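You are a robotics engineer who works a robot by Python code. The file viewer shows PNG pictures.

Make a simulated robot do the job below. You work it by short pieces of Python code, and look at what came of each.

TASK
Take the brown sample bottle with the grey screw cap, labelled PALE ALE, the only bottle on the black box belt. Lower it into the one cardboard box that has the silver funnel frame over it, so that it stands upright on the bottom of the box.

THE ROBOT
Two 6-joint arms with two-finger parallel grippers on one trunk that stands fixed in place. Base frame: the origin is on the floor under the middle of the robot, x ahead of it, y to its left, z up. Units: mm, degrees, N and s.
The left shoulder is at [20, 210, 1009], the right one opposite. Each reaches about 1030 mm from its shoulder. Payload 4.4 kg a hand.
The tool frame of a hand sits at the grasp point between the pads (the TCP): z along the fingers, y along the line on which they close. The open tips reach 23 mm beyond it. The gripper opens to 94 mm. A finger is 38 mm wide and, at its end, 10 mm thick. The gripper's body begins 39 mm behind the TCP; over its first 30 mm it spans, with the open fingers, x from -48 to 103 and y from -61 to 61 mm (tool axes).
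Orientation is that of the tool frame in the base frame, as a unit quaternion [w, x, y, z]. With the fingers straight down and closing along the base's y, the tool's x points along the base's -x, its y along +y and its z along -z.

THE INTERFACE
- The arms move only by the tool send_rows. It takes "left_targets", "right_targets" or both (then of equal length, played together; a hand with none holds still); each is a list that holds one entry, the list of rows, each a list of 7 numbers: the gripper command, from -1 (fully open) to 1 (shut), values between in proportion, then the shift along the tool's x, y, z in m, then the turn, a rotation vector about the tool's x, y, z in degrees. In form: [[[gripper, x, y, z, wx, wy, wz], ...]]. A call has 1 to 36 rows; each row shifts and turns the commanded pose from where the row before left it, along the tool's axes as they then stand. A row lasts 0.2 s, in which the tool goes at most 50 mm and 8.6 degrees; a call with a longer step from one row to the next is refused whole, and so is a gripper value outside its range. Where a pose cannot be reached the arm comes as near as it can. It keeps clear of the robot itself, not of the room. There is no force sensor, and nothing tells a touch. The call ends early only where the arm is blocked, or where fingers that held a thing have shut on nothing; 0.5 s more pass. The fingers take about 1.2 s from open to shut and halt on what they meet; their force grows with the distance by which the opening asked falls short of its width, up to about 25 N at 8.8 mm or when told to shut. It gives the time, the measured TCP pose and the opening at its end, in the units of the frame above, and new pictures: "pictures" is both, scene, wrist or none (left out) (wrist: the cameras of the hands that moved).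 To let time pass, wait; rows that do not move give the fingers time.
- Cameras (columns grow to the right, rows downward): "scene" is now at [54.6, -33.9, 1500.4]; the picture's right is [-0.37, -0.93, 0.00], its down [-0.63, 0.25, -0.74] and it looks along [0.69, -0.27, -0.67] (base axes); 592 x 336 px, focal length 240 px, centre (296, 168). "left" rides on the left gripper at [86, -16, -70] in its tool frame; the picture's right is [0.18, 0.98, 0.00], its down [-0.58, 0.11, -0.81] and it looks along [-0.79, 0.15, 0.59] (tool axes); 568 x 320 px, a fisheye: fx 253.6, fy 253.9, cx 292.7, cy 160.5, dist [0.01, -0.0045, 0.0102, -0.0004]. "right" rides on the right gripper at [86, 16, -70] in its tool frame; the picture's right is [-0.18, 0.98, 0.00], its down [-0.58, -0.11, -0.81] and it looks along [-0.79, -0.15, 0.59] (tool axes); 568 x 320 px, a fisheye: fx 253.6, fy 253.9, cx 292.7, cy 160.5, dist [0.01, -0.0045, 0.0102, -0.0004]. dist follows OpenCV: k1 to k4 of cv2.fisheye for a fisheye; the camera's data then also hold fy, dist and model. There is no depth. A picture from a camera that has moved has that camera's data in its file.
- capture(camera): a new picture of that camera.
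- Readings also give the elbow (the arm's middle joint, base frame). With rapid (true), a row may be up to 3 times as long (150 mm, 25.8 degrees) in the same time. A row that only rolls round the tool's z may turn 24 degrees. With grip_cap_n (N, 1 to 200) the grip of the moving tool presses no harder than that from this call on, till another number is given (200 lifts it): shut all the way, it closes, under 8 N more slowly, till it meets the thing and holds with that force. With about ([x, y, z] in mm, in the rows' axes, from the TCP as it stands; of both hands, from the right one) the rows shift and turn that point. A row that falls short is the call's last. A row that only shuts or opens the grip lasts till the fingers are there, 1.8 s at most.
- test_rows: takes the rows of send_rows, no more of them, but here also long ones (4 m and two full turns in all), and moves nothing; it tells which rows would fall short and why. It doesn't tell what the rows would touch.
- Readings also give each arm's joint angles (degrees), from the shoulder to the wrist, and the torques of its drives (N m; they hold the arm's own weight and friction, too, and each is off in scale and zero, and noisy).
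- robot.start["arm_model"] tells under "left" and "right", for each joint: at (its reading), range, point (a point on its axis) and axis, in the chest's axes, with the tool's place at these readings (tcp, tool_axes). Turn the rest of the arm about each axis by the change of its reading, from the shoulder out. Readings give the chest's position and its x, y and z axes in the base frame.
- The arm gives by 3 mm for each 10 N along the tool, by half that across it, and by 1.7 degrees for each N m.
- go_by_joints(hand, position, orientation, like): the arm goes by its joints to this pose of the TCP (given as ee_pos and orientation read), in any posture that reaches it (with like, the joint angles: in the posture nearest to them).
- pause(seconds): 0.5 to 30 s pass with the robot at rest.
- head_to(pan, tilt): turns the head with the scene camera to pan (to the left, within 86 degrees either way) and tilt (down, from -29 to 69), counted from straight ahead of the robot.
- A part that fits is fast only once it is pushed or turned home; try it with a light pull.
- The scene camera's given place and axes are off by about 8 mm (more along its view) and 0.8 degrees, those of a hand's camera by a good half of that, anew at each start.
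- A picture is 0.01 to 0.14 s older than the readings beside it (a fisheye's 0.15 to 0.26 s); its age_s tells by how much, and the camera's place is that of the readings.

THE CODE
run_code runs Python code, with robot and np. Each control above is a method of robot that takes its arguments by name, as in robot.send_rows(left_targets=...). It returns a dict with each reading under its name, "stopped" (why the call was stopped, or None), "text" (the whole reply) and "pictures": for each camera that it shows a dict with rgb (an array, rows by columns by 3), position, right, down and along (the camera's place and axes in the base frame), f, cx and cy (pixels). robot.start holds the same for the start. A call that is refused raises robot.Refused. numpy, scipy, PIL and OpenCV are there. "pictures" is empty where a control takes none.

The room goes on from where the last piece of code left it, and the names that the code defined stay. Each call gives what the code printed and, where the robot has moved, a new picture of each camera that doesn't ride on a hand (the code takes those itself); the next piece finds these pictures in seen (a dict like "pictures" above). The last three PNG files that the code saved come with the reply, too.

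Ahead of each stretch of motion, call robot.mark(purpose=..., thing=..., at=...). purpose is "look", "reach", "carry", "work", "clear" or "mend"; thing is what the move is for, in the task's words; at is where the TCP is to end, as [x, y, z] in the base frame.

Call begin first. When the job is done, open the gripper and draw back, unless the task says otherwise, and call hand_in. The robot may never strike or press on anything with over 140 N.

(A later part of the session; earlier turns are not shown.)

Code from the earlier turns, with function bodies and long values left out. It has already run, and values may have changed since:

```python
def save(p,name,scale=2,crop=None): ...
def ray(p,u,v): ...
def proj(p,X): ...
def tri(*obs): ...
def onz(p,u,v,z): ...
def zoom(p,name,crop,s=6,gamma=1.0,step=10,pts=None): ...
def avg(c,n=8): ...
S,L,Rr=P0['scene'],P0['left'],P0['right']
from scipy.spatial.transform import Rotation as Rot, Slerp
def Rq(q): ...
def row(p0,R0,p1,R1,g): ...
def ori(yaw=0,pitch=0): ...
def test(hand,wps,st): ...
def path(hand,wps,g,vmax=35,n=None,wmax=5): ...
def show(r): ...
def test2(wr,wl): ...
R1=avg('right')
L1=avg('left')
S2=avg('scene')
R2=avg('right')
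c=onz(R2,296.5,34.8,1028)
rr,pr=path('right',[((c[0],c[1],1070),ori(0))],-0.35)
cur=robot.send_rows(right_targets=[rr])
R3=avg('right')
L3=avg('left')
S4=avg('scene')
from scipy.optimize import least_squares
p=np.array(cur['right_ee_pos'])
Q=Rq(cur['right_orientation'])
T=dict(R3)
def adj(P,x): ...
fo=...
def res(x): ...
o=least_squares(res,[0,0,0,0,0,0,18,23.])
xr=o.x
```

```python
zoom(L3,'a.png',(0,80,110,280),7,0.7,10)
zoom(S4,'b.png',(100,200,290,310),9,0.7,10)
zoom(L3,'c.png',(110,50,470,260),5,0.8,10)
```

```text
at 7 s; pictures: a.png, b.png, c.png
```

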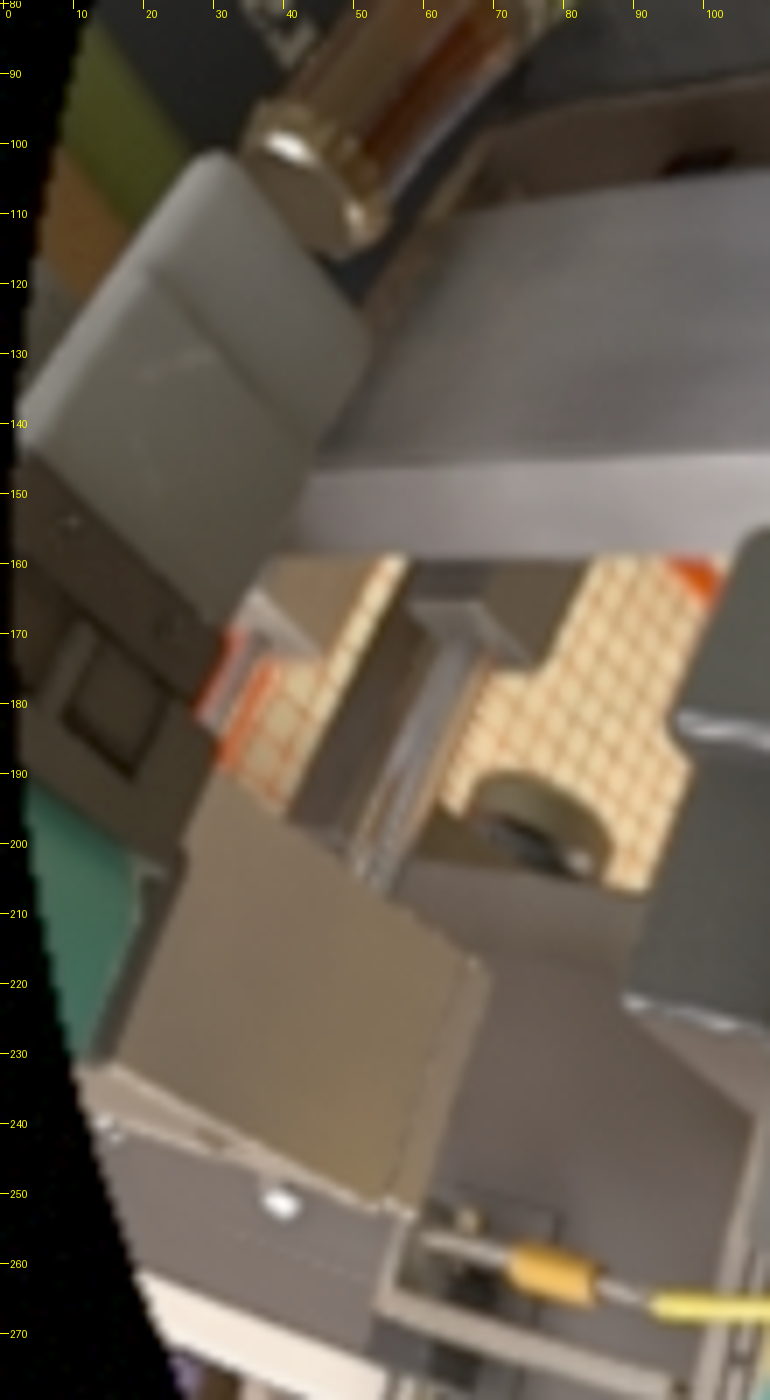

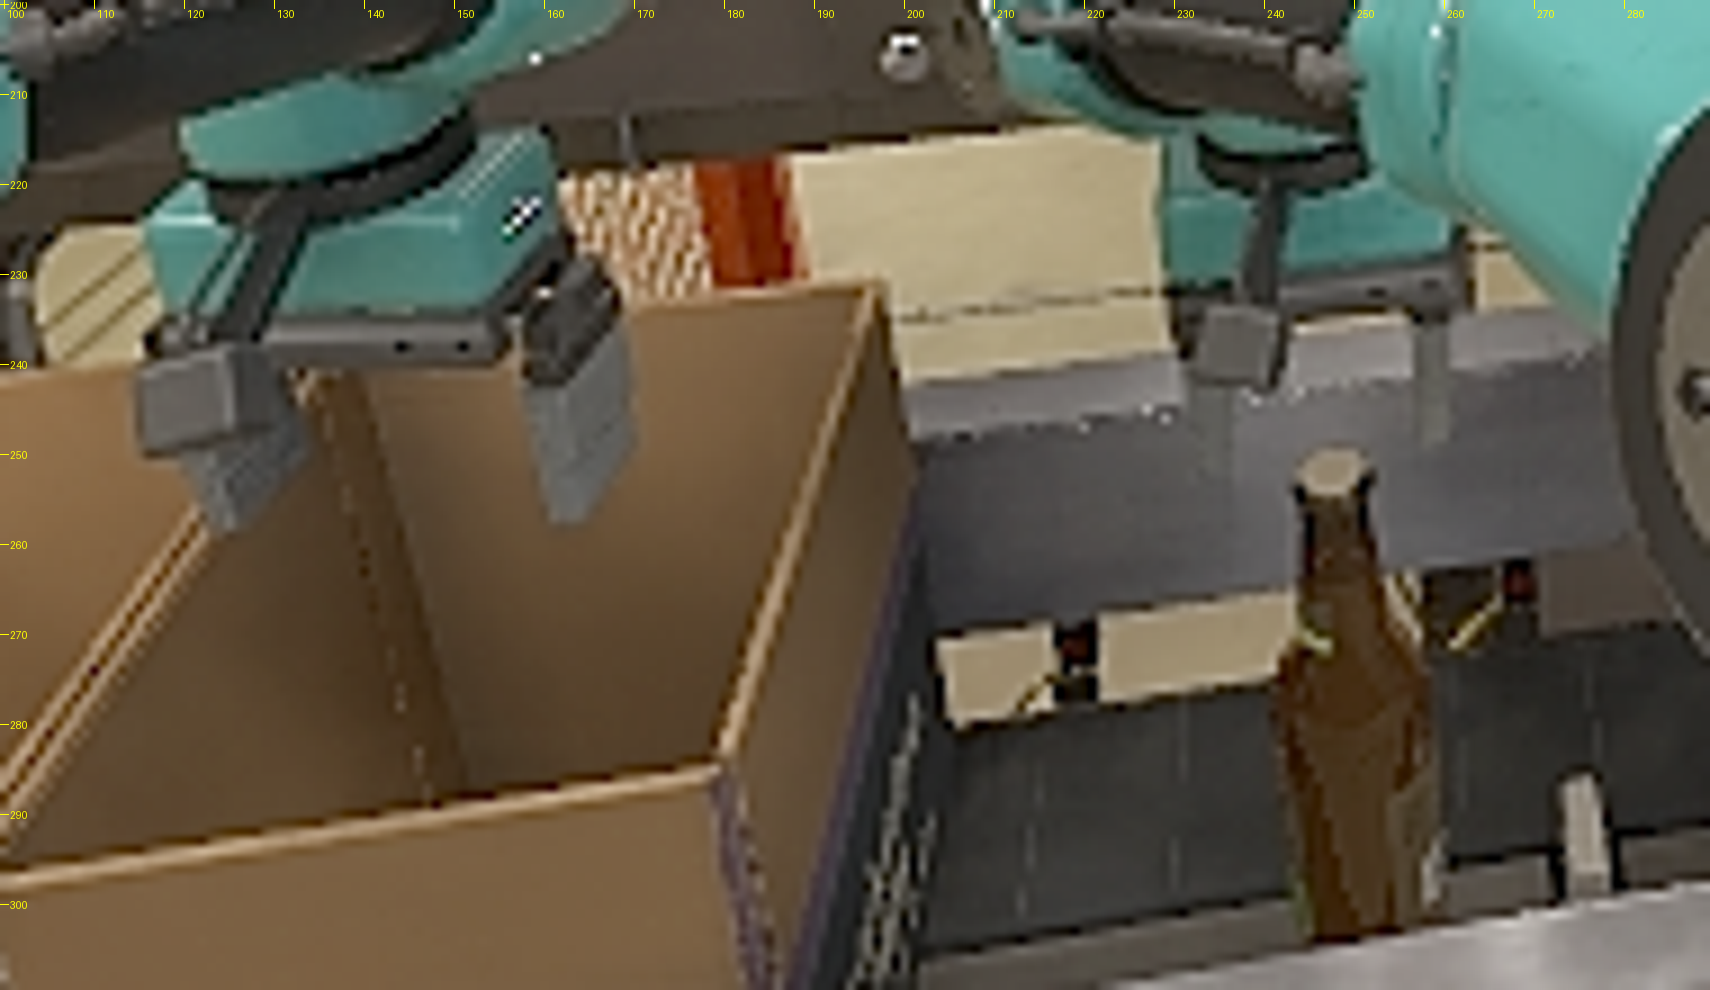

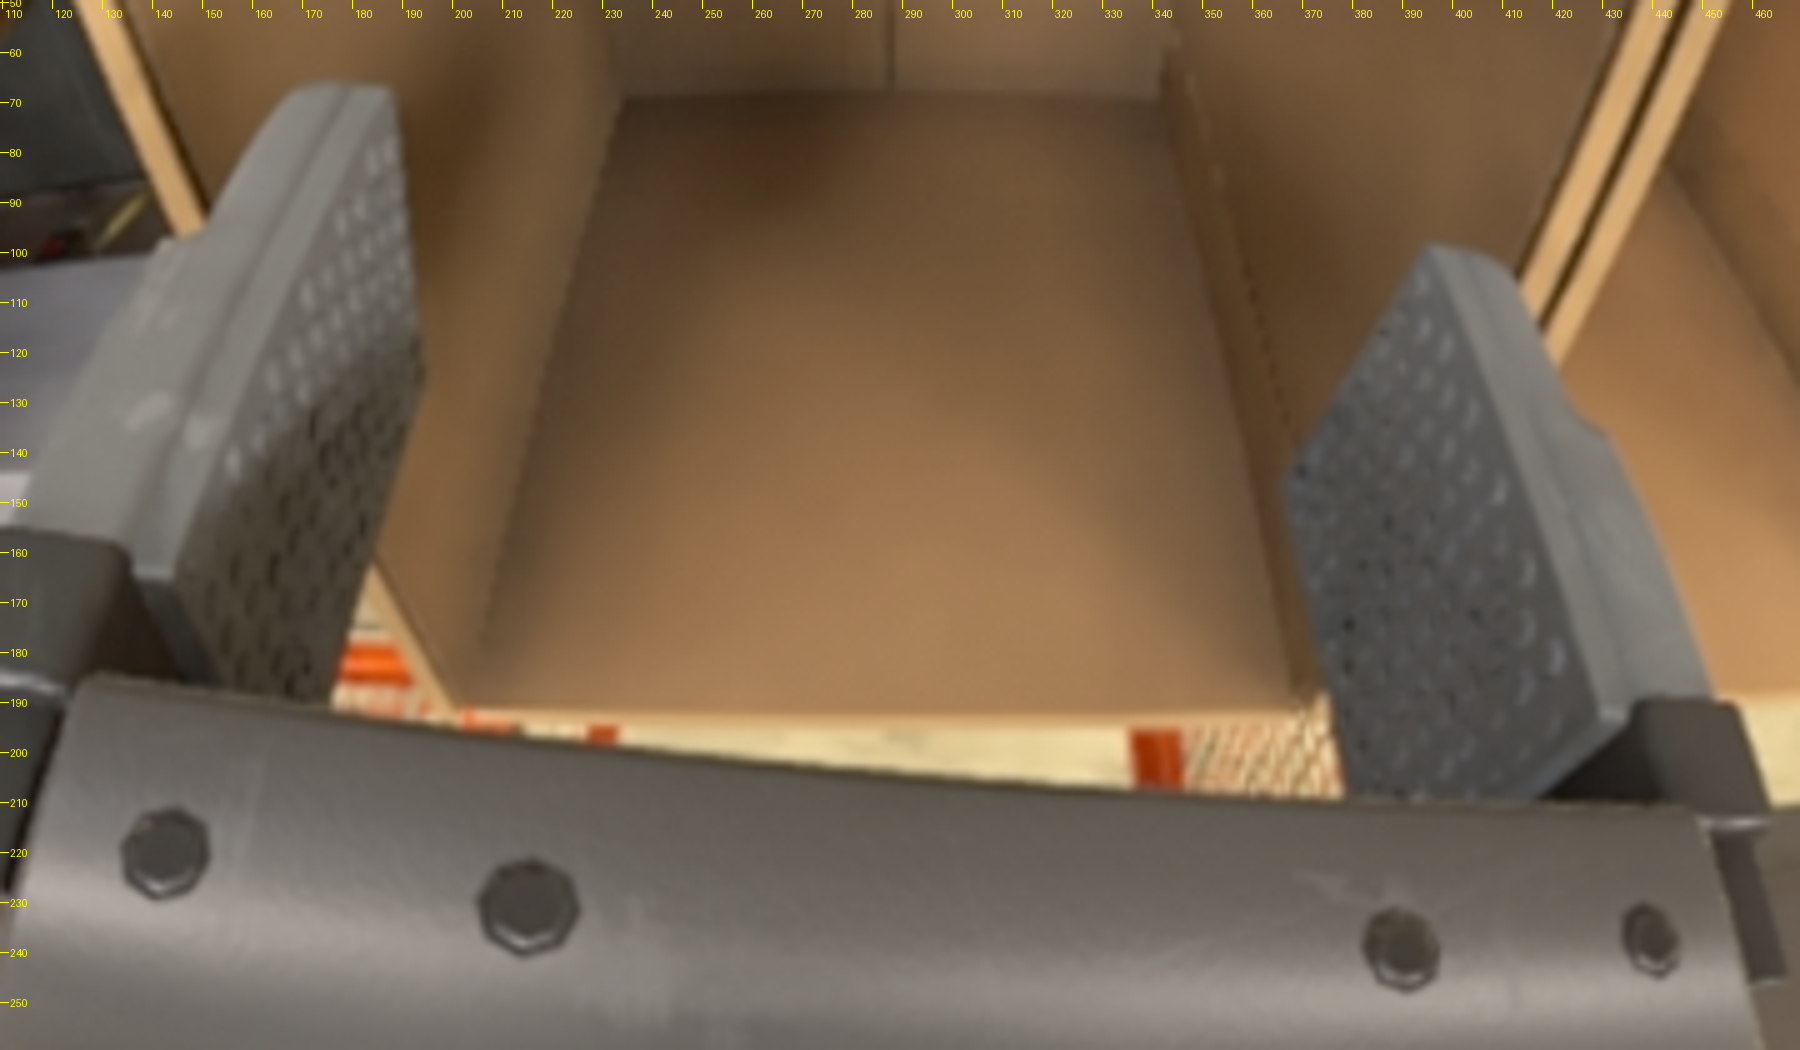

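```python
def tool(P,h):
    p=np.array(cur[h+'_ee_pos']);Q=Rq(cur[h+'_orientation']);T=dict(P);T['position']=Q.inv().apply(P['position']-p)
    for k in('right','down','along'):T[k]=Q.inv().apply(P[k])
    return T
TR,TL=tool(R3,'right'),tool(L3,'left');TLR=tool(L3,'right');TSR=tool(S4,'right');TSL=tool(S4,'left')
print(TR['position'],TL['position'])
fl=[(1,-47,188,67),(-1,-47,194.5,124.5),(1,47,395,98),(-1,47,366,146)]
W={'cap':[(0,R2,296.5,34.8),(0,R3,293.3,86.3),(1,L,66,135.5),(1,L1,44,106.7),(2,S,209.3,152.2),(2,S4,247.5,252)],
'sens':[(0,R2,375.3,57),(1,L,265,106.5),(2,S,185.5,174.7),(2,S4,219,271.2)],
'sens2':[(0,R2,270.3,70),(0,R3,265.4,95),(2,S,233.5,163.2),(2,S4,268.2,264),(1,L1,121,99)],
'seam':[(0,Rr,380,75),(0,R1,309.7,54.5)],
'lseam':[(1,L,360,83),(1,L1,287.6,67.3)],
'yellow':[(0,Rr,516.5,254.5),(1,L1,78.5,261.5),(2,S,227.3,82.2),(2,S2,274.6,185.1)],
'plate':[(0,Rr,361.5,146.5),(0,R1,273.5,102.5),(2,S,300.5,127.5),(2,S2,340.5,233.5)],
'bolt':[(0,R2,519,231),(1,L1,510,264.5)][:0],
'frame':[(1,L,87,301),(1,L1,59,253),(2,S,231,87),(2,S2,277.3,190)],
'boxc':[(0,R2,462,131.5),(1,L1,199,194),(2,S4,197,231)],
'lugA':[(0,R2,238,9.5),(0,R3,224.5,27),(2,S4,276.5,285.5)],
}
W={k:v for k,v in W.items() if v}
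def fit(W,extra=None):
    names=list(W);X0=np.concatenate([tri(*[o[1:] for o in W[k]])[0] for k in names])
    def res(x):
        C=[x[0:6],x[6:12],x[12:18]];w,zt,dy,bx,bz,b1,b2,zb=x[18:26];r=[]
        A,B=adj(TR,C[0]),adj(TL,C[1])
        for s,y,u,v in fo:r+=list(proj(A,[s*w,y+np.sign(y)*dy,zt])-[u,v])
        for s,y,u,v in fl:r+=list(proj(B,[s*w,y+np.sign(y)*dy,zt])-[u,v])
        for P,y,u,v in [(A,-31.55,179.5,186.5),(A,31.55,387,167),(A,46.85,437.5,160),(A,-46.85,145,190),(B,-47,144,165),(B,47,429.5,193)]:r+=list(proj(P,[w,y+np.sign(y)*dy,zb])-[u,v])
        for P,y,u,v in [(A,-b1,132.7,233),(A,-b2,181.5,235),(A,b2,360.7,227.3),(A,b1,437.7,216.5),(B,-b1,142.5,220),(B,-b2,215,230.7),(B,b2,389.7,239),(B,b1,439.5,237.3)]:r+=list((proj(P,[bx,y,bz])-[u,v])*1.5)
        r+=list((proj(adj(TLR,C[1]),[0,31.55+7,zt])-[42.5,114])/1.5)
        for P,y,u,v in [(TSL,-b1,151,238),(TSL,-b2,144.3,238),(TSR,-b1,258.3,231.3),(TSR,-b2,252.5,232)]:r+=list((proj(adj(P,C[2]),[bx,y,bz])-[u,v])*2)
        for i,k in enumerate(names):
            for c,P,u,v in W[k]:r+=list((proj(adj(P,C[c]),x[26+3*i:29+3*i])-[u,v])*(1.5 if c==2 else 1))
        r+=list(C[0]/[2.5,2.5,4,.3,.3,.3])+list(C[1]/[2.5,2.5,4,.3,.3,.3])+list(C[2]/[5,5,8,.6,.6,.6])+[(w-18.5)/1.5,(zt-23)/.7,dy/1.]
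        return r
    o=least_squares(res,np.r_[np.zeros(18),18,23,0,30,-45,45,25,-20,X0],loss='soft_l1')
    sd=np.sqrt(np.diag(np.linalg.inv(o.jac.T@o.jac)))
    print(o.x[:18].reshape(3,6).round(2),o.x[18:26].round(1),'rms',np.sqrt(np.mean(o.fun**2)),np.abs(o.fun).max())
    for i,k in enumerate(names):print(k,o.x[26+3*i:29+3*i].round(1),sd[26+3*i:29+3*i].round(1))
    return o
np.set_printoptions(suppress=True)
o=fit(W);print(o.fun.round(1))
```

```text
[ 84.93255444  16.05443723 -68.96510887] [ 87.57412122 -16.41929634 -70.3       ]
[[  1.81   2.51   7.44  -0.29  -0.02  -0.12]
 [  0.94   1.68   8.    -0.06   0.18   0.17]
 [  0.25  -2.1  -10.14   0.55  -0.14   0.3 ]] [ 18.   23.1   0.7  25.7 -47.8  39.2  21.5 -28.2] rms 0.5925973914175557 3.1367642499732824
cap [ 740.7    2.2 1016.7] [1.3 0.6 1.7]
sens [903.1 128.1 817.3] [5.7 1.4 6.1]
sens2 [898.8 -73.4 818.1] [3.6 1.9 4.2]
seam [ 863.3 -305.1  802.1] [ 8.4  2.  11.6]
lseam [864.5 273.3 804.9] [4.8 1.9 6.7]
yellow [1014.7 -127.5 1131.3] [2.9 1.8 2.4]
plate [ 844.  -368.2  966.6] [4.9 1.5 4.6]
frame [ 964.4 -131.2 1130.2] [3.7 2.3 2.1]
boxc [ 858.6  178.8 1050.7] [2.3 1.1 2. ]
lugA [762.1 -91.2 834.3] [2.8 2.  5.4]
[ 0.6 -0.3 -0.1  0.1  0.3 -0.2  0.3  3.1  0.4 -0.1  0.  -1.3 -0.5  0.1
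 -0.5  1.2  0.2  0.3  0.6 -0.1  0.5  0.3  1.  -0.9 -0.4  0.1  0.6 -0.8
 -0.5  0.4  0.3 -0.8 -0.2  0.5  0.2  0.3 -0.1  0.5 -0.3  0.4 -0.1 -0.2
  0.1 -0.2  0.3 -0.4 -0.1 -0.4 -0.4  0.4 -0.1  0.2 -0.7  0.5 -0.  -0.2
 -0.1  0.1  0.2  0.1  0.1  0.2 -0.3 -0.2  0.6  1.  -0.8 -0.6  0.5  0.2
  0.3  0.5  0.1  0.5  0.7  0.9 -0.4 -0.5  0.1  0.2  0.1  0.1 -0.1 -0.3
  0.4  0.8  0.3  0.4 -0.   0.5 -0.3  0.1  0.  -0.1 -0.1  0.1  0.1 -0.5
 -0.1  0.6  0.1 -1.4  0.   0.8  0.4 -0.3  0.3 -0.2 -0.1 -0.9 -0.3  0.1
 -0.1 -0.8 -0.4 -0.6 -0.8  0.1  0.9 -0.1 -0.1  0.1 -0.1 -0.2 -0.4 -0.4
 -0.1  0.  -1.6 -1.2  0.  -0.2 -0.   0.2  0.   0.   0.7  1.   1.9 -1.
 -0.1 -0.4  0.4  0.7  2.  -0.2  0.6  0.6  0.  -0.4 -1.3  0.9 -0.2  0.5
 -0.4  0.2  0.7]
at 7 s; pictures: none, as the robot has not moved
```

```python
C=o.x[:18].reshape(3,6)
cR=lambda P:adj(P,C[0]);cL=lambda P:adj(P,C[1]);cS=lambda P:adj(P,C[2])
ax=np.array([740.7,2.2])
def prof(P,u,v):
    o_,d=ray(P,u,v);t=((ax-o_[:2])@d[:2])/(d[:2]@d[:2]);X=o_+t*d;return round(X[2]),round(float(np.linalg.norm(X[:2]-ax)),1)
z6=lambda x,y:(x/6-.5,y/6-.5)
print([prof(cL(L),*z6(*q)) for q in [(325,715),(355,690),(400,625),(470,525),(545,415),(562,350),(570,295),(620,228),(760,110),(885,3)]])
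print([prof(cL(L),*z6(*q)) for q in [(515,840),(525,790),(580,715),(650,620),(720,535),(820,490),(880,420),(945,330),(1040,220),(1100,130)]])
for z in (780,787,794,801):
    print(z,'R3',[onz(cR(R3),*q,z)[1] for q in [(396,35),(357,35),(320,60),(238.5,55),(203.5,62)]],
     'L',[onz(cL(L),*q,z)[1] for q in [(270.6,58),(228.5,58),(190.3,62),(157,67)]],'L1',onz(cL(L1),109,80.5,z)[1])
    print('  edge x',onz(cR(R3),180,33,z)[0],onz(cR(R2),215,12,z)[0],onz(cL(L),240,20.7,z)[0],onz(cS(S4),220,303.2,z)[0],'far',onz(cR(R3),340,72,z)[0],onz(cL(L),240,92.5,z)[0],onz(cS(S4),232,276.5,z)[0])
# funnel
print('div',[(z,onz(cR(Rr),250,100,z)[1],onz(cR(R1),200,115,z)[1],onz(cS(S2),366.5,220,z)[1]) for z in(1090,1100,1110)])
print('plate top far right',tri((cR(R1),255,160),(cS(S2),345,209.5)))
print('near corner',[onz(cR(Rr),266,38,z) for z in(1040,1055,1070)])
print('near frame',onz(cS(S2),300.5,262,1130),'left plate top',[(z,onz(cR(R1),429,40,z)[1],onz(cS(S2),310,229,z)[1]) for z in(1090,1100,1110)])
print('lower opening',[onz(cR(R1),*q,966) for q in [(267,98),(360,88),(235,0),(358,0)]])
```

```text
[(1012, 14.7), (1006, 13.3), (995, 13.3), (975, 13.8), (952, 15.5), (941, 20.4), (933, 25.6), (915, 27.6), (868, 26.3), (814, 26.9)]
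[(1011, 16.2), (1003, 14.0), (989, 15.4), (969, 16.8), (948, 18.7), (930, 28.4), (908, 30.2), (879, 30.4), (832, 32.4), (788, 30.1)]
780 R3 [np.float64(144.9), np.float64(82.2), np.float64(20.5), np.float64(-105.6), np.float64(-167.8)] L [np.float64(138.7), np.float64(75.0), np.float64(12.3), np.float64(-49.2)] L1 -116.0
  edge x 769.7 771.8 776.0 778.6 far 899.0 904.4 903.3
787 R3 [np.float64(142.4), np.float64(81.0), np.float64(20.5), np.float64(-103.2), np.float64(-164.1)] L [np.float64(139.4), np.float64(77.0), np.float64(15.6), np.float64(-44.6)] L1 -109.0
  edge x 767.3 769.7 773.2 772.0 far 894.2 898.9 895.6
794 R3 [np.float64(140.0), np.float64(79.7), np.float64(20.5), np.float64(-100.7), np.float64(-160.5)] L [np.float64(140.1), np.float64(79.0), np.float64(18.9), np.float64(-40.0)] L1 -102.0
  edge x 765.0 767.7 770.4 765.4 far 889.3 893.4 887.9
801 R3 [np.float64(137.5), np.float64(78.5), np.float64(20.4), np.float64(-98.3), np.float64(-156.8)] L [np.float64(140.7), np.float64(81.0), np.float64(22.2), np.float64(-35.4)] L1 -95.0
  edge x 762.6 765.6 767.5 758.9 far 884.4 887.9 880.2
div [(1090, np.float64(-407.2), np.float64(-414.3), np.float64(-413.5)), (1100, np.float64(-402.0), np.float64(-407.4), np.float64(-404.8)), (1110, np.float64(-396.9), np.float64(-400.4), np.float64(-396.2))]
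plate top far right (array([ 875. , -397.8, 1054.1]), [1.4, 1.4])
near corner [array([ 627.3, -401.2, 1040. ]), array([ 621. , -396.9, 1055. ]), array([ 614.6, -392.6, 1070. ])]
near frame [ 530.3 -128.9 1130. ] left plate top [(1090, np.float64(-193.0), np.float64(-205.3)), (1100, np.float64(-198.2), np.float64(-201.2)), (1110, np.float64(-203.4), np.float64(-197.2))]
lower opening [array([ 833.2, -375.7,  966. ]), array([ 836.6, -230.6,  966. ]), array([ 670.1, -374.7,  966. ]), array([ 696. , -229.6,  966. ])]
at 7 s; pictures: none, as the robot has not moved
```

```python
robot.mark(purpose="reach",thing="brown PALE ALE sample bottle",at=[741,2,996])
rr,pr=path('right',[((738,2.2,1035),ori(0)),((741,2.2,996),ori(0))],-0.35,n=5)
cur=robot.send_rows(right_targets=[rr]);show(cur)
R4=avg('right');L4=avg('left');pre=cur
zoom(R4,'a.png',(140,0,440,260),4,0.7,10)
zoom(L4,'b.png',(0,0,160,220),5,0.7,10)
```

```text
t 8.9 stopped None
left [705.5, 280.2, 1110.6] [0.0, 0.092, 0.996, 0.0] 94.0 [-8.0, 36.7, 0.0, 73.2, -20.6, 74.1, 3.9] [-13.98, -22.36, 1.07, -8.85, -0.56, -0.16, 0.25]
right [742.0, 2.8, 995.2] [0.0, 0.0, 1.0, -0.002] 63.1 [-24.5, 56.8, 0.0, 65.0, -19.8, 68.1, 33.6] [-10.96, -38.36, 2.44, -9.56, -1.12, -0.04, -0.07]
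at 9 s; pictures: scene, a.png, b.png
```

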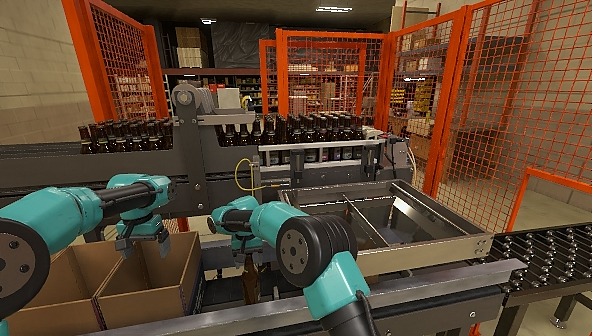

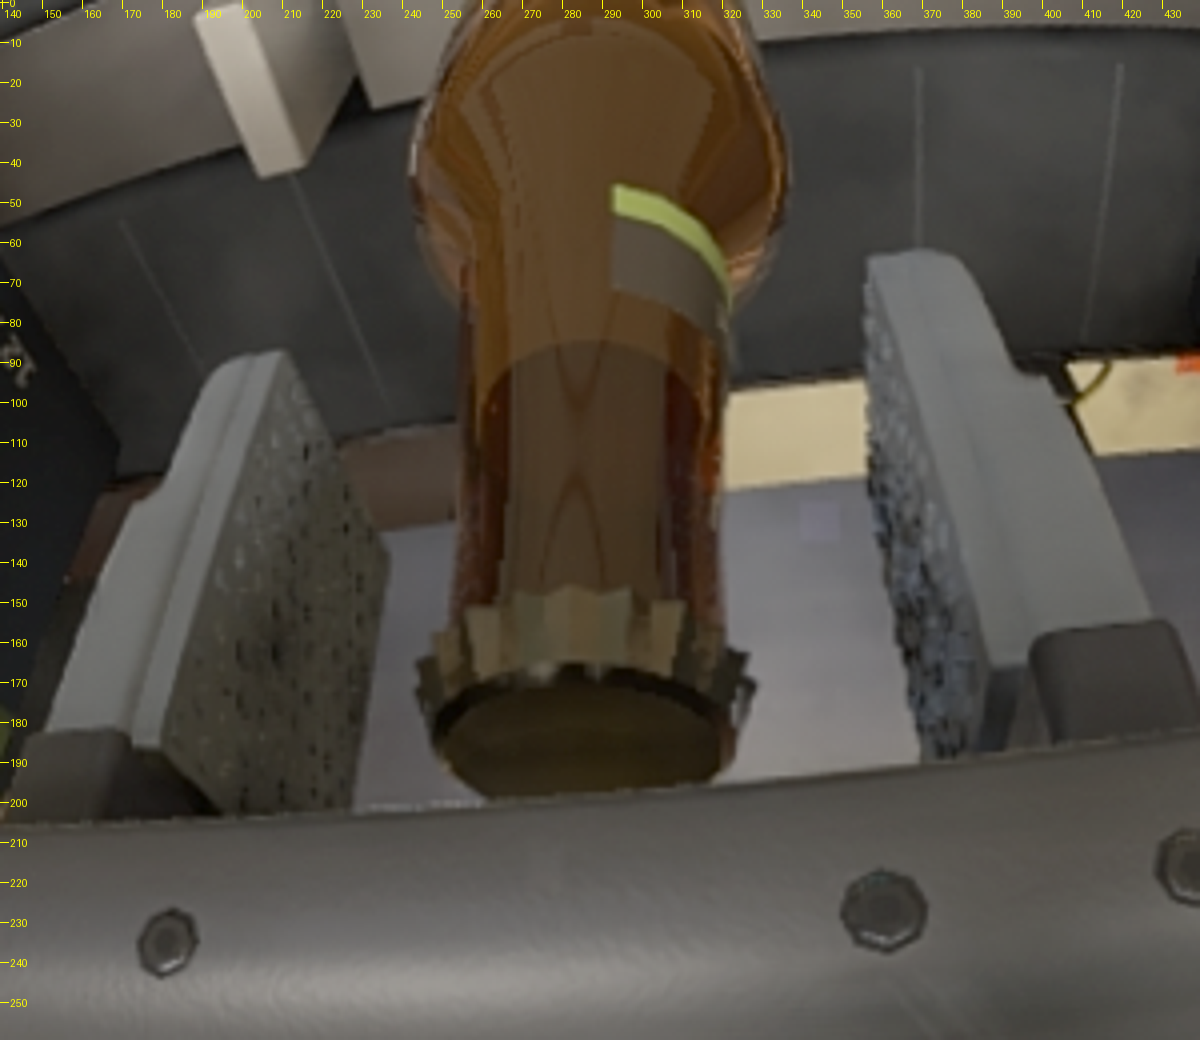

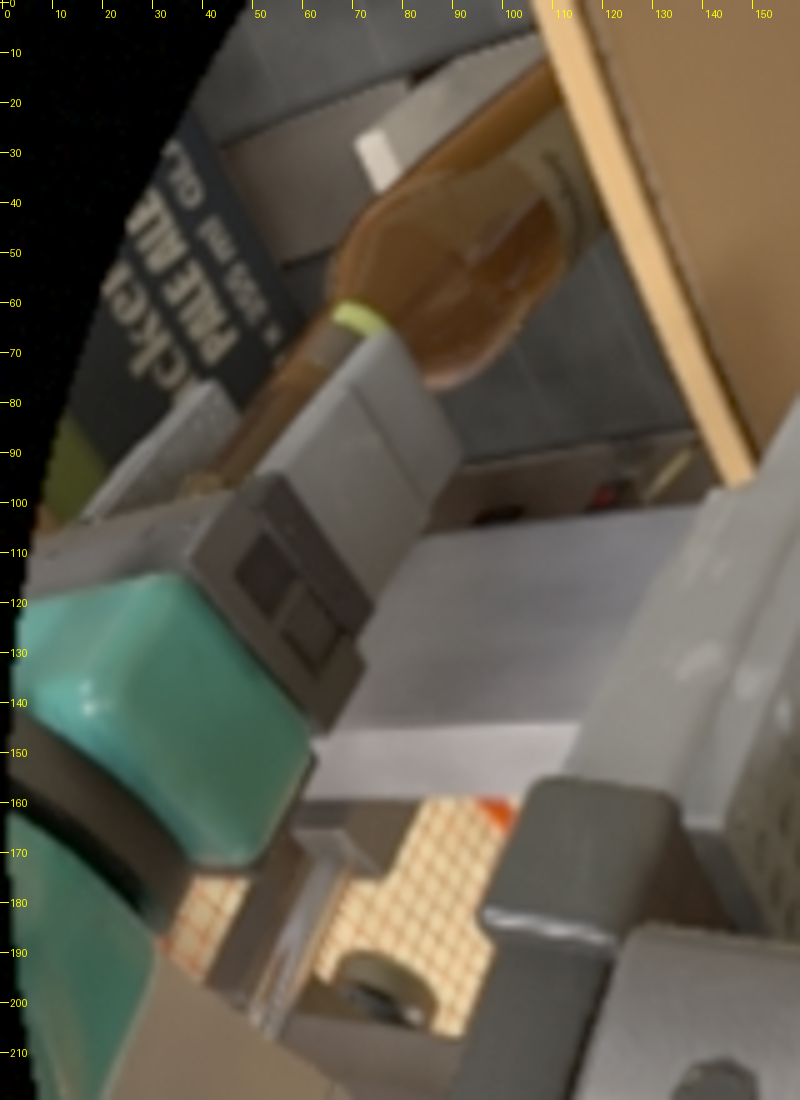

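```python
X,e=tri((cR(R2),296.5,34.8),(cR(R3),293.3,86.3),(cR(R4),285.3,186));print(X,e)
print('label',tri((cR(R3),296.5,16.7),(cR(R4),292.5,45.5)))
print('belt',tri((cR(R2),208,19.5),(cR(R3),192,36.5),(cR(R4),169.3,54.5)),tri((cR(R3),398,5),(cR(R4),419.5,15.5),(cL(L),270,27.7)),tri((cR(R3),356.3,6),(cR(R4),369.3,16.5),(cL(L),225.5,30)))
if np.linalg.norm(X[:2]-np.array(cur['right_ee_pos'][:2]))<4:
    cur=robot.send_rows(right_targets=[[[1,0,0,0,0,0,0]]]);show(cur)
    R5=avg('right');grip=cur
    zoom(R5,'a.png',(140,0,440,260),4,0.7,10)
```

```text
[ 740.2    2.1 1017.2] [0.6, 0.5, 0.5]
label (array([723.2,   7.2, 950. ]), [0.2, 0.2])
belt (array([ 776.2, -159.2,  797.3]), [0.7, 1.1, 0.5]) (array([781.1, 141.5, 793.5]), [0.6, 1.2, 1.8]) (array([780.5,  81.4, 793.1]), [1.2, 1.0, 2.2])
t 9.8 stopped None
left [705.5, 280.2, 1110.6] [0.0, 0.092, 0.996, 0.0] 94.0 [-8.0, 36.7, 0.0, 73.2, -20.6, 74.1, 3.9] [-13.64, -22.02, 1.22, -9.16, -0.75, 0.15, 0.3]
right [742.2, 3.2, 995.2] [-0.001, 0.0, 1.0, 0.0] 31.1 [-24.4, 56.9, 0.0, 64.9, -19.5, 68.1, 33.4] [-10.61, -39.43, 1.67, -9.47, -1.34, -0.26, 0.05]
at 10 s; pictures: scene, a.png
```

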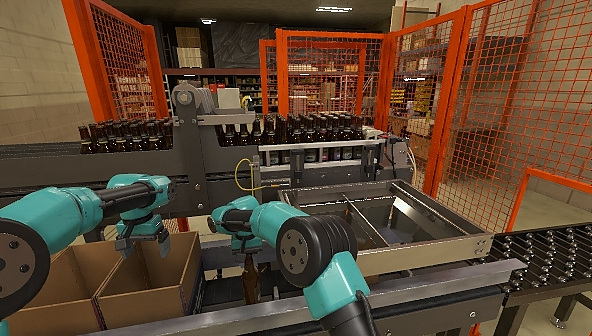

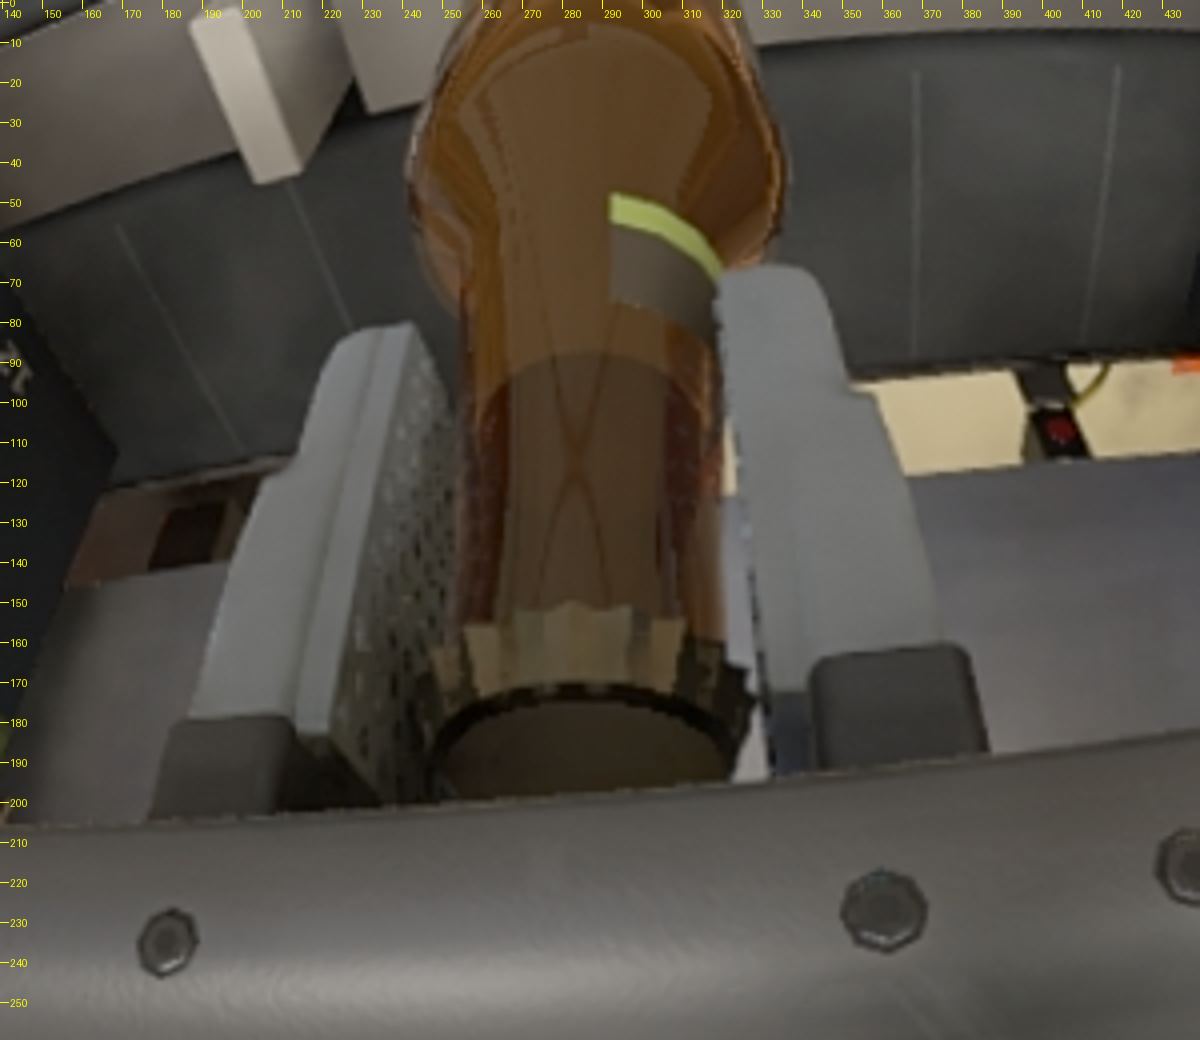

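```python
robot.mark(purpose="carry",thing="brown PALE ALE sample bottle",at=[745,-303,1000])
rr,pr=path('right',[((740,3,1065),ori(0))],1,n=6)
cur=robot.send_rows(right_targets=[rr]);show(cur)
R6=avg('right');L6=avg('left');S6=avg('scene');lift=cur
zoom(R6,'a.png',(140,0,440,260),4,0.7,10)
zoom(L6,'b.png',(0,0,160,220),5,0.7,10)
zoom(S6,'c.png',(190,200,310,320),8,0.7,10)
```

```text
t 11.4 stopped None
left [705.6, 280.2, 1110.5] [0.0, 0.092, 0.996, 0.0] 94.0 [-8.0, 36.7, 0.0, 73.2, -20.6, 74.1, 3.9] [-15.42, -22.7, 1.15, -9.02, -0.6, -0.09, 0.37]
right [740.4, 1.1, 1065.3] [-0.001, 0.0, 1.0, 0.0] 31.1 [-26.0, 54.6, 0.0, 59.1, -18.3, 76.1, 32.0] [-12.36, -43.57, 2.2, -11.4, -1.67, -0.17, 0.07]
at 11 s; pictures: scene, a.png, b.png, c.png
```

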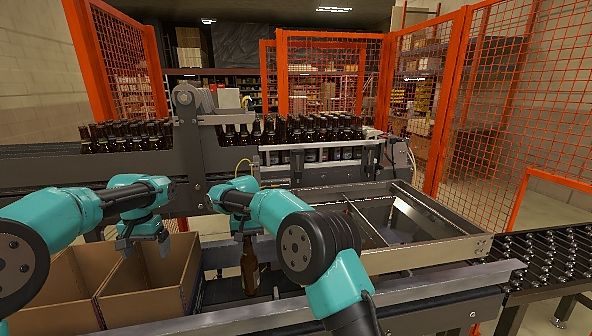

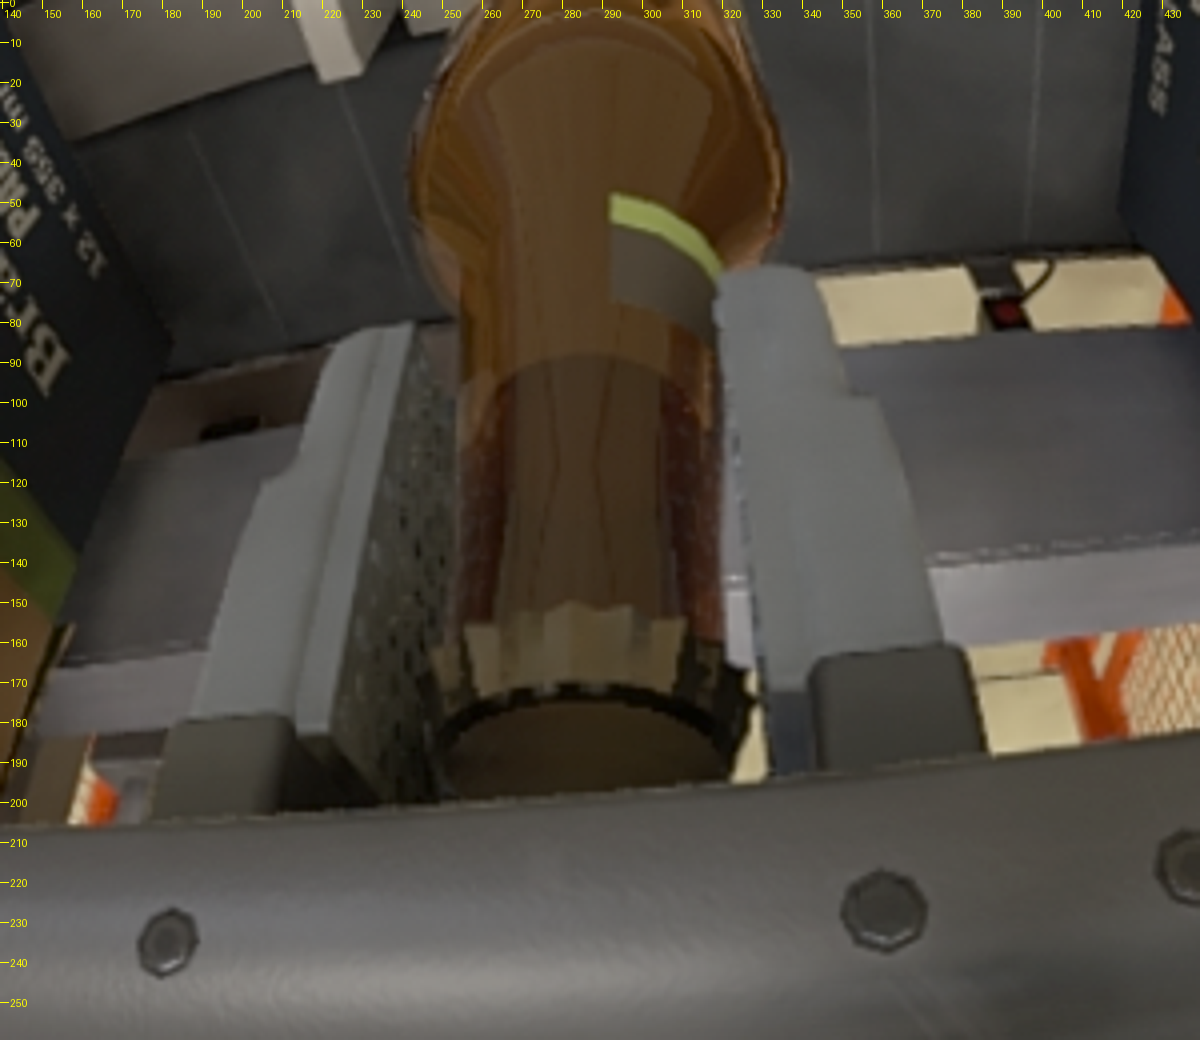

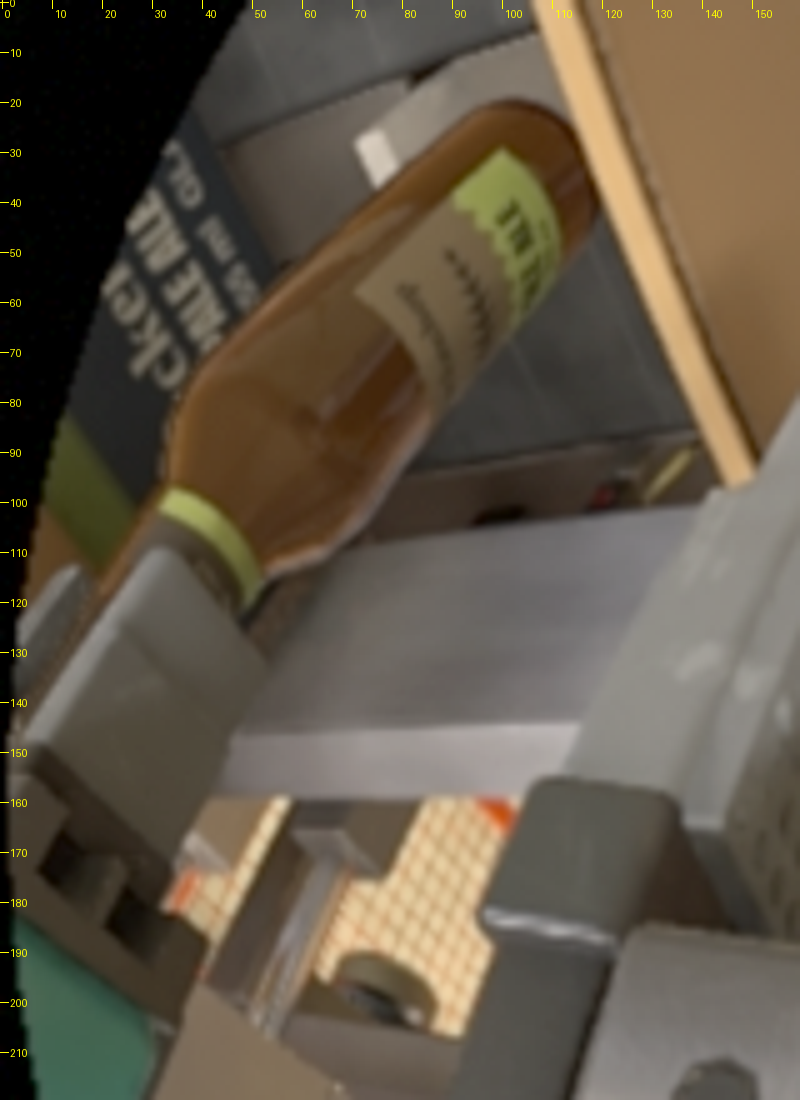

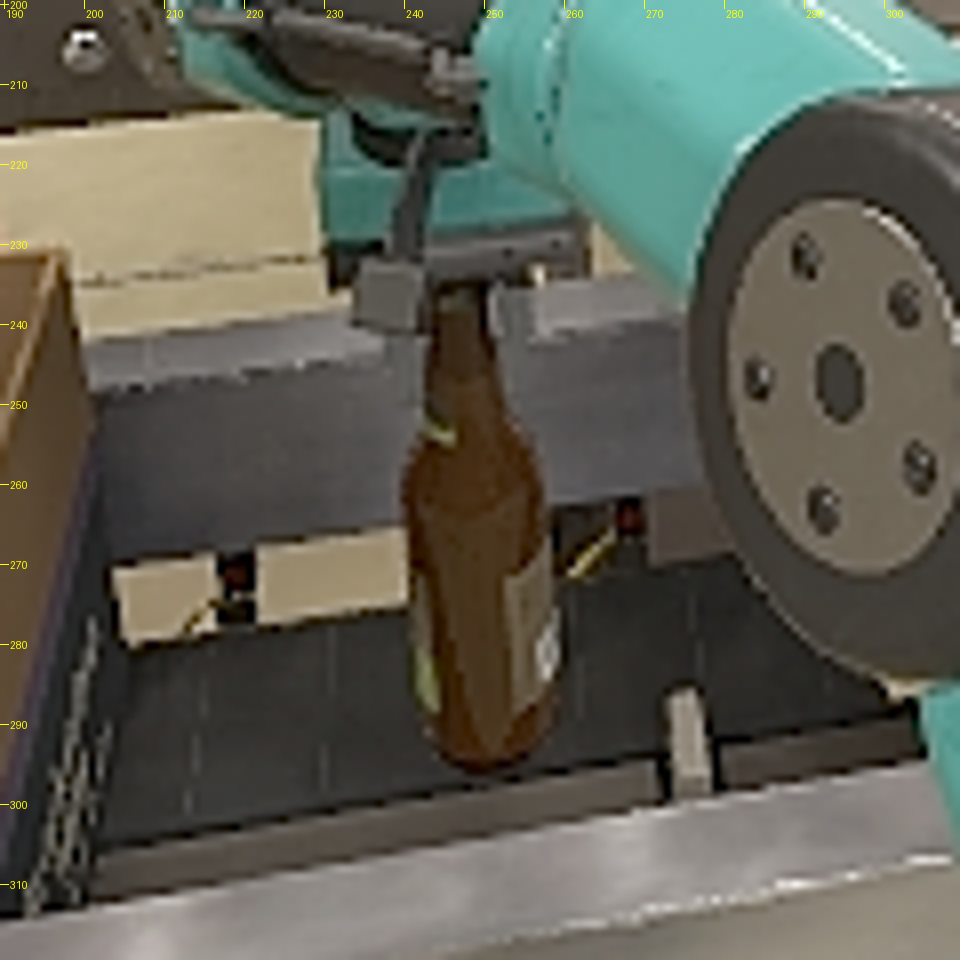

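```python
O=ori(0)
rr,pr=path('right',[((715,0,1220),O),((662,-25,1342),O),((652,-80,1372),O),((670,-215,1372),O),((700,-288,1348),O),((725,-303,1285),O),((742,-303,1200),O)],1,vmax=32)
print(len(rr),pr)
t=robot.test_rows(right_targets=[rr])['text'];print(t)
if 'every row' in t:
    cur=robot.send_rows(right_targets=[rr]);show(cur)
    R7=avg('right');S7=avg('scene')
    zoom(R7,'a.png',(0,0,568,320),3,0.6,20)
    zoom(S7,'c.png',(250,130,460,320),6,0.7,10)
```

```text
25 [array([ 740.,    1., 1076.]), array([ 738.,    1., 1098.]), array([ 734.,    1., 1130.]), array([ 728.,    1., 1161.]), array([ 722.,    0., 1192.]), array([ 715.,   -0., 1222.]), array([ 704.,   -2., 1253.]), array([ 689.,   -7., 1285.]), array([ 675.,  -14., 1314.]), array([ 664.,  -23., 1338.]), array([ 657.,  -42., 1358.]), array([ 652.,  -74., 1372.]), array([ 653., -104., 1372.]), array([ 656., -136., 1372.]), array([ 661., -169., 1372.]), array([ 667., -200., 1372.]), array([ 674., -231., 1371.]), array([ 686., -264., 1362.]), array([ 699., -287., 1349.]), array([ 711., -297., 1326.]), array([ 723., -303., 1293.]), array([ 731., -303., 1263.]), array([ 737., -303., 1232.]), array([ 741., -303., 1211.]), array([ 742., -303., 1200.])]
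right hand would fall short: row 17 (row 17: joint 5 at its end (1 is at the shoulder); short by 33.0 mm and 0.0 degrees; another posture of the arm reaches the last pose)
at 11 s; pictures: scene
```

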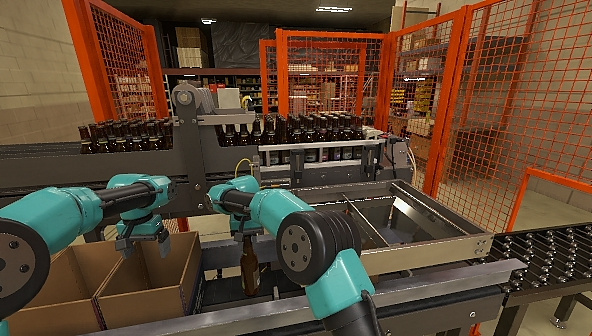

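```python
m=robot.start['arm_model']['right'];ch=np.array(cur['chest position'])
def fk(q):
    p=np.array(m['tcp'],float);R=Rot.from_matrix(np.array(m['tool_axes']).T)
    for i in reversed(range(7)):
        a=np.array(m['axis'][i])
        if np.linalg.norm(a)<.5: continue
        T_=Rot.from_rotvec(a/np.linalg.norm(a)*(q[i]-m['at'][i]),degrees=True);c=np.array(m['point'][i]);p=c+T_.apply(p-c);R=T_*R
    return p+ch,R
def ik(p,R,q0):
    f=lambda q:np.r_[fk(q)[0]-p,5*(fk(q)[1]*R.inv()).as_rotvec(degrees=True),q[2]]
    s=least_squares(f,q0);return s.x,s.cost
wps=[((705,0,1220),ori(0,1)),((645,-25,1340),ori(0,4)),((632,-80,1370),ori(0,5)),((645,-215,1370),ori(0,5)),((675,-288,1345),ori(0,4)),((715,-303,1280),ori(0,1.5)),((742,-303,1200),O)]
q=np.array(cur['right_joint angles'])
for p_,R_ in wps:
    q,c=ik(np.array(p_),R_,q);print(p_,q.round(1),round(c,2))
rr,pr=path('right',wps,1,vmax=32)
print(len(rr),robot.test_rows(right_targets=[rr])['text'])
```

```text
(705, 0, 1220) [-30.9  48.9   0.   48.2 -17.7  92.6  31.4] 0.0
(645, -25, 1340) [-35.   40.5   0.   46.2 -19.1 101.1  31.9] 0.0
(632, -80, 1370) [-32.8  35.7  -0.   48.1 -20.  102.3  28.7] 0.0
(645, -215, 1370) [-22.3  31.4   0.   48.6 -20.9 102.2  17.4] 0.0
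(675, -288, 1345) [-14.8  35.   -0.   41.7 -21.  103.6   9.2] 0.0
(715, -303, 1280) [-10.9  40.6   0.   40.  -20.4 101.1   7. ] 0.0
(742, -303, 1200) [ -8.3  43.1   0.   46.9 -19.9  92.8   7.8] 0.0
26 every row is in reach
at 11 s; pictures: scene
```

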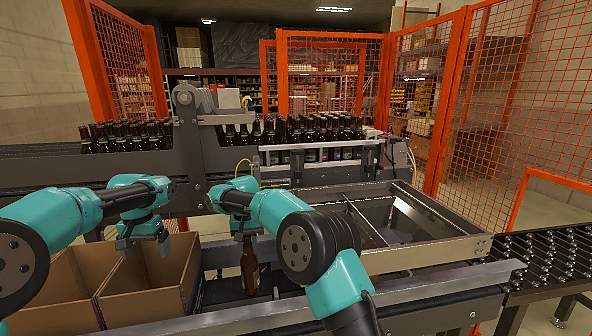

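```python
wps=[((705,0,1220),O),((642,-25,1338),O),((626,-80,1368),O),((636,-215,1368),O),((670,-288,1343),O),((712,-303,1278),O),((742,-303,1200),O)]
q=np.array(cur['right_joint angles'])
for p_,R_ in wps:
    q,c=ik(np.array(p_),R_,q);print(p_,q.round(1),round(c,2))
rr,pr=path('right',wps,1,vmax=32)
t=robot.test_rows(right_targets=[rr])['text'];print(t)
if 'every row' in t:
    cur=robot.send_rows(right_targets=[rr]);show(cur)
    R7=avg('right');S7=avg('scene')
    zoom(R7,'a.png',(0,0,568,320),3,0.6,20)
    zoom(S7,'c.png',(250,130,460,320),6,0.7,10)
```

```text
(705, 0, 1220) [-30.8  49.5  -0.   46.8 -17.2  94.1  31.1] 0.0
(642, -25, 1338) [-34.6  42.4   0.   42.4 -17.1 106.2  31.4] 0.0
(626, -80, 1368) [-32.4  37.5  -0.   44.5 -17.7 108.3  28.3] 0.0
(636, -215, 1368) [-22.1  32.6  -0.   46.3 -19.5 107.9  17.2] 0.0
(670, -288, 1343) [-14.6  36.8  -0.   38.5 -20.5 108.8   8.6] 0.0
(712, -303, 1278) [-10.8  40.9  -0.   39.7 -20.2 102.5   7. ] 0.0
(742, -303, 1200) [ -8.3  43.1  -0.   46.9 -19.9  92.8   7.8] 0.0
every row is in reach
t 17.1 stopped None
left [705.7, 280.2, 1110.5] [0.0, 0.092, 0.996, 0.0] 94.0 [-8.0, 36.7, 0.0, 73.2, -20.6, 74.1, 3.9] [-14.39, -22.65, 0.67, -8.79, -0.86, -0.03, 0.22]
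right [743.3, -303.1, 1199.4] [0.0, 0.0, 1.0, 0.001] 31.1 [-8.3, 43.5, 0.0, 46.1, -19.7, 93.2, 7.7] [-11.97, -40.33, 2.15, -11.47, -1.61, 0.02, 0.0]
at 17 s; pictures: scene, a.png, c.png
```

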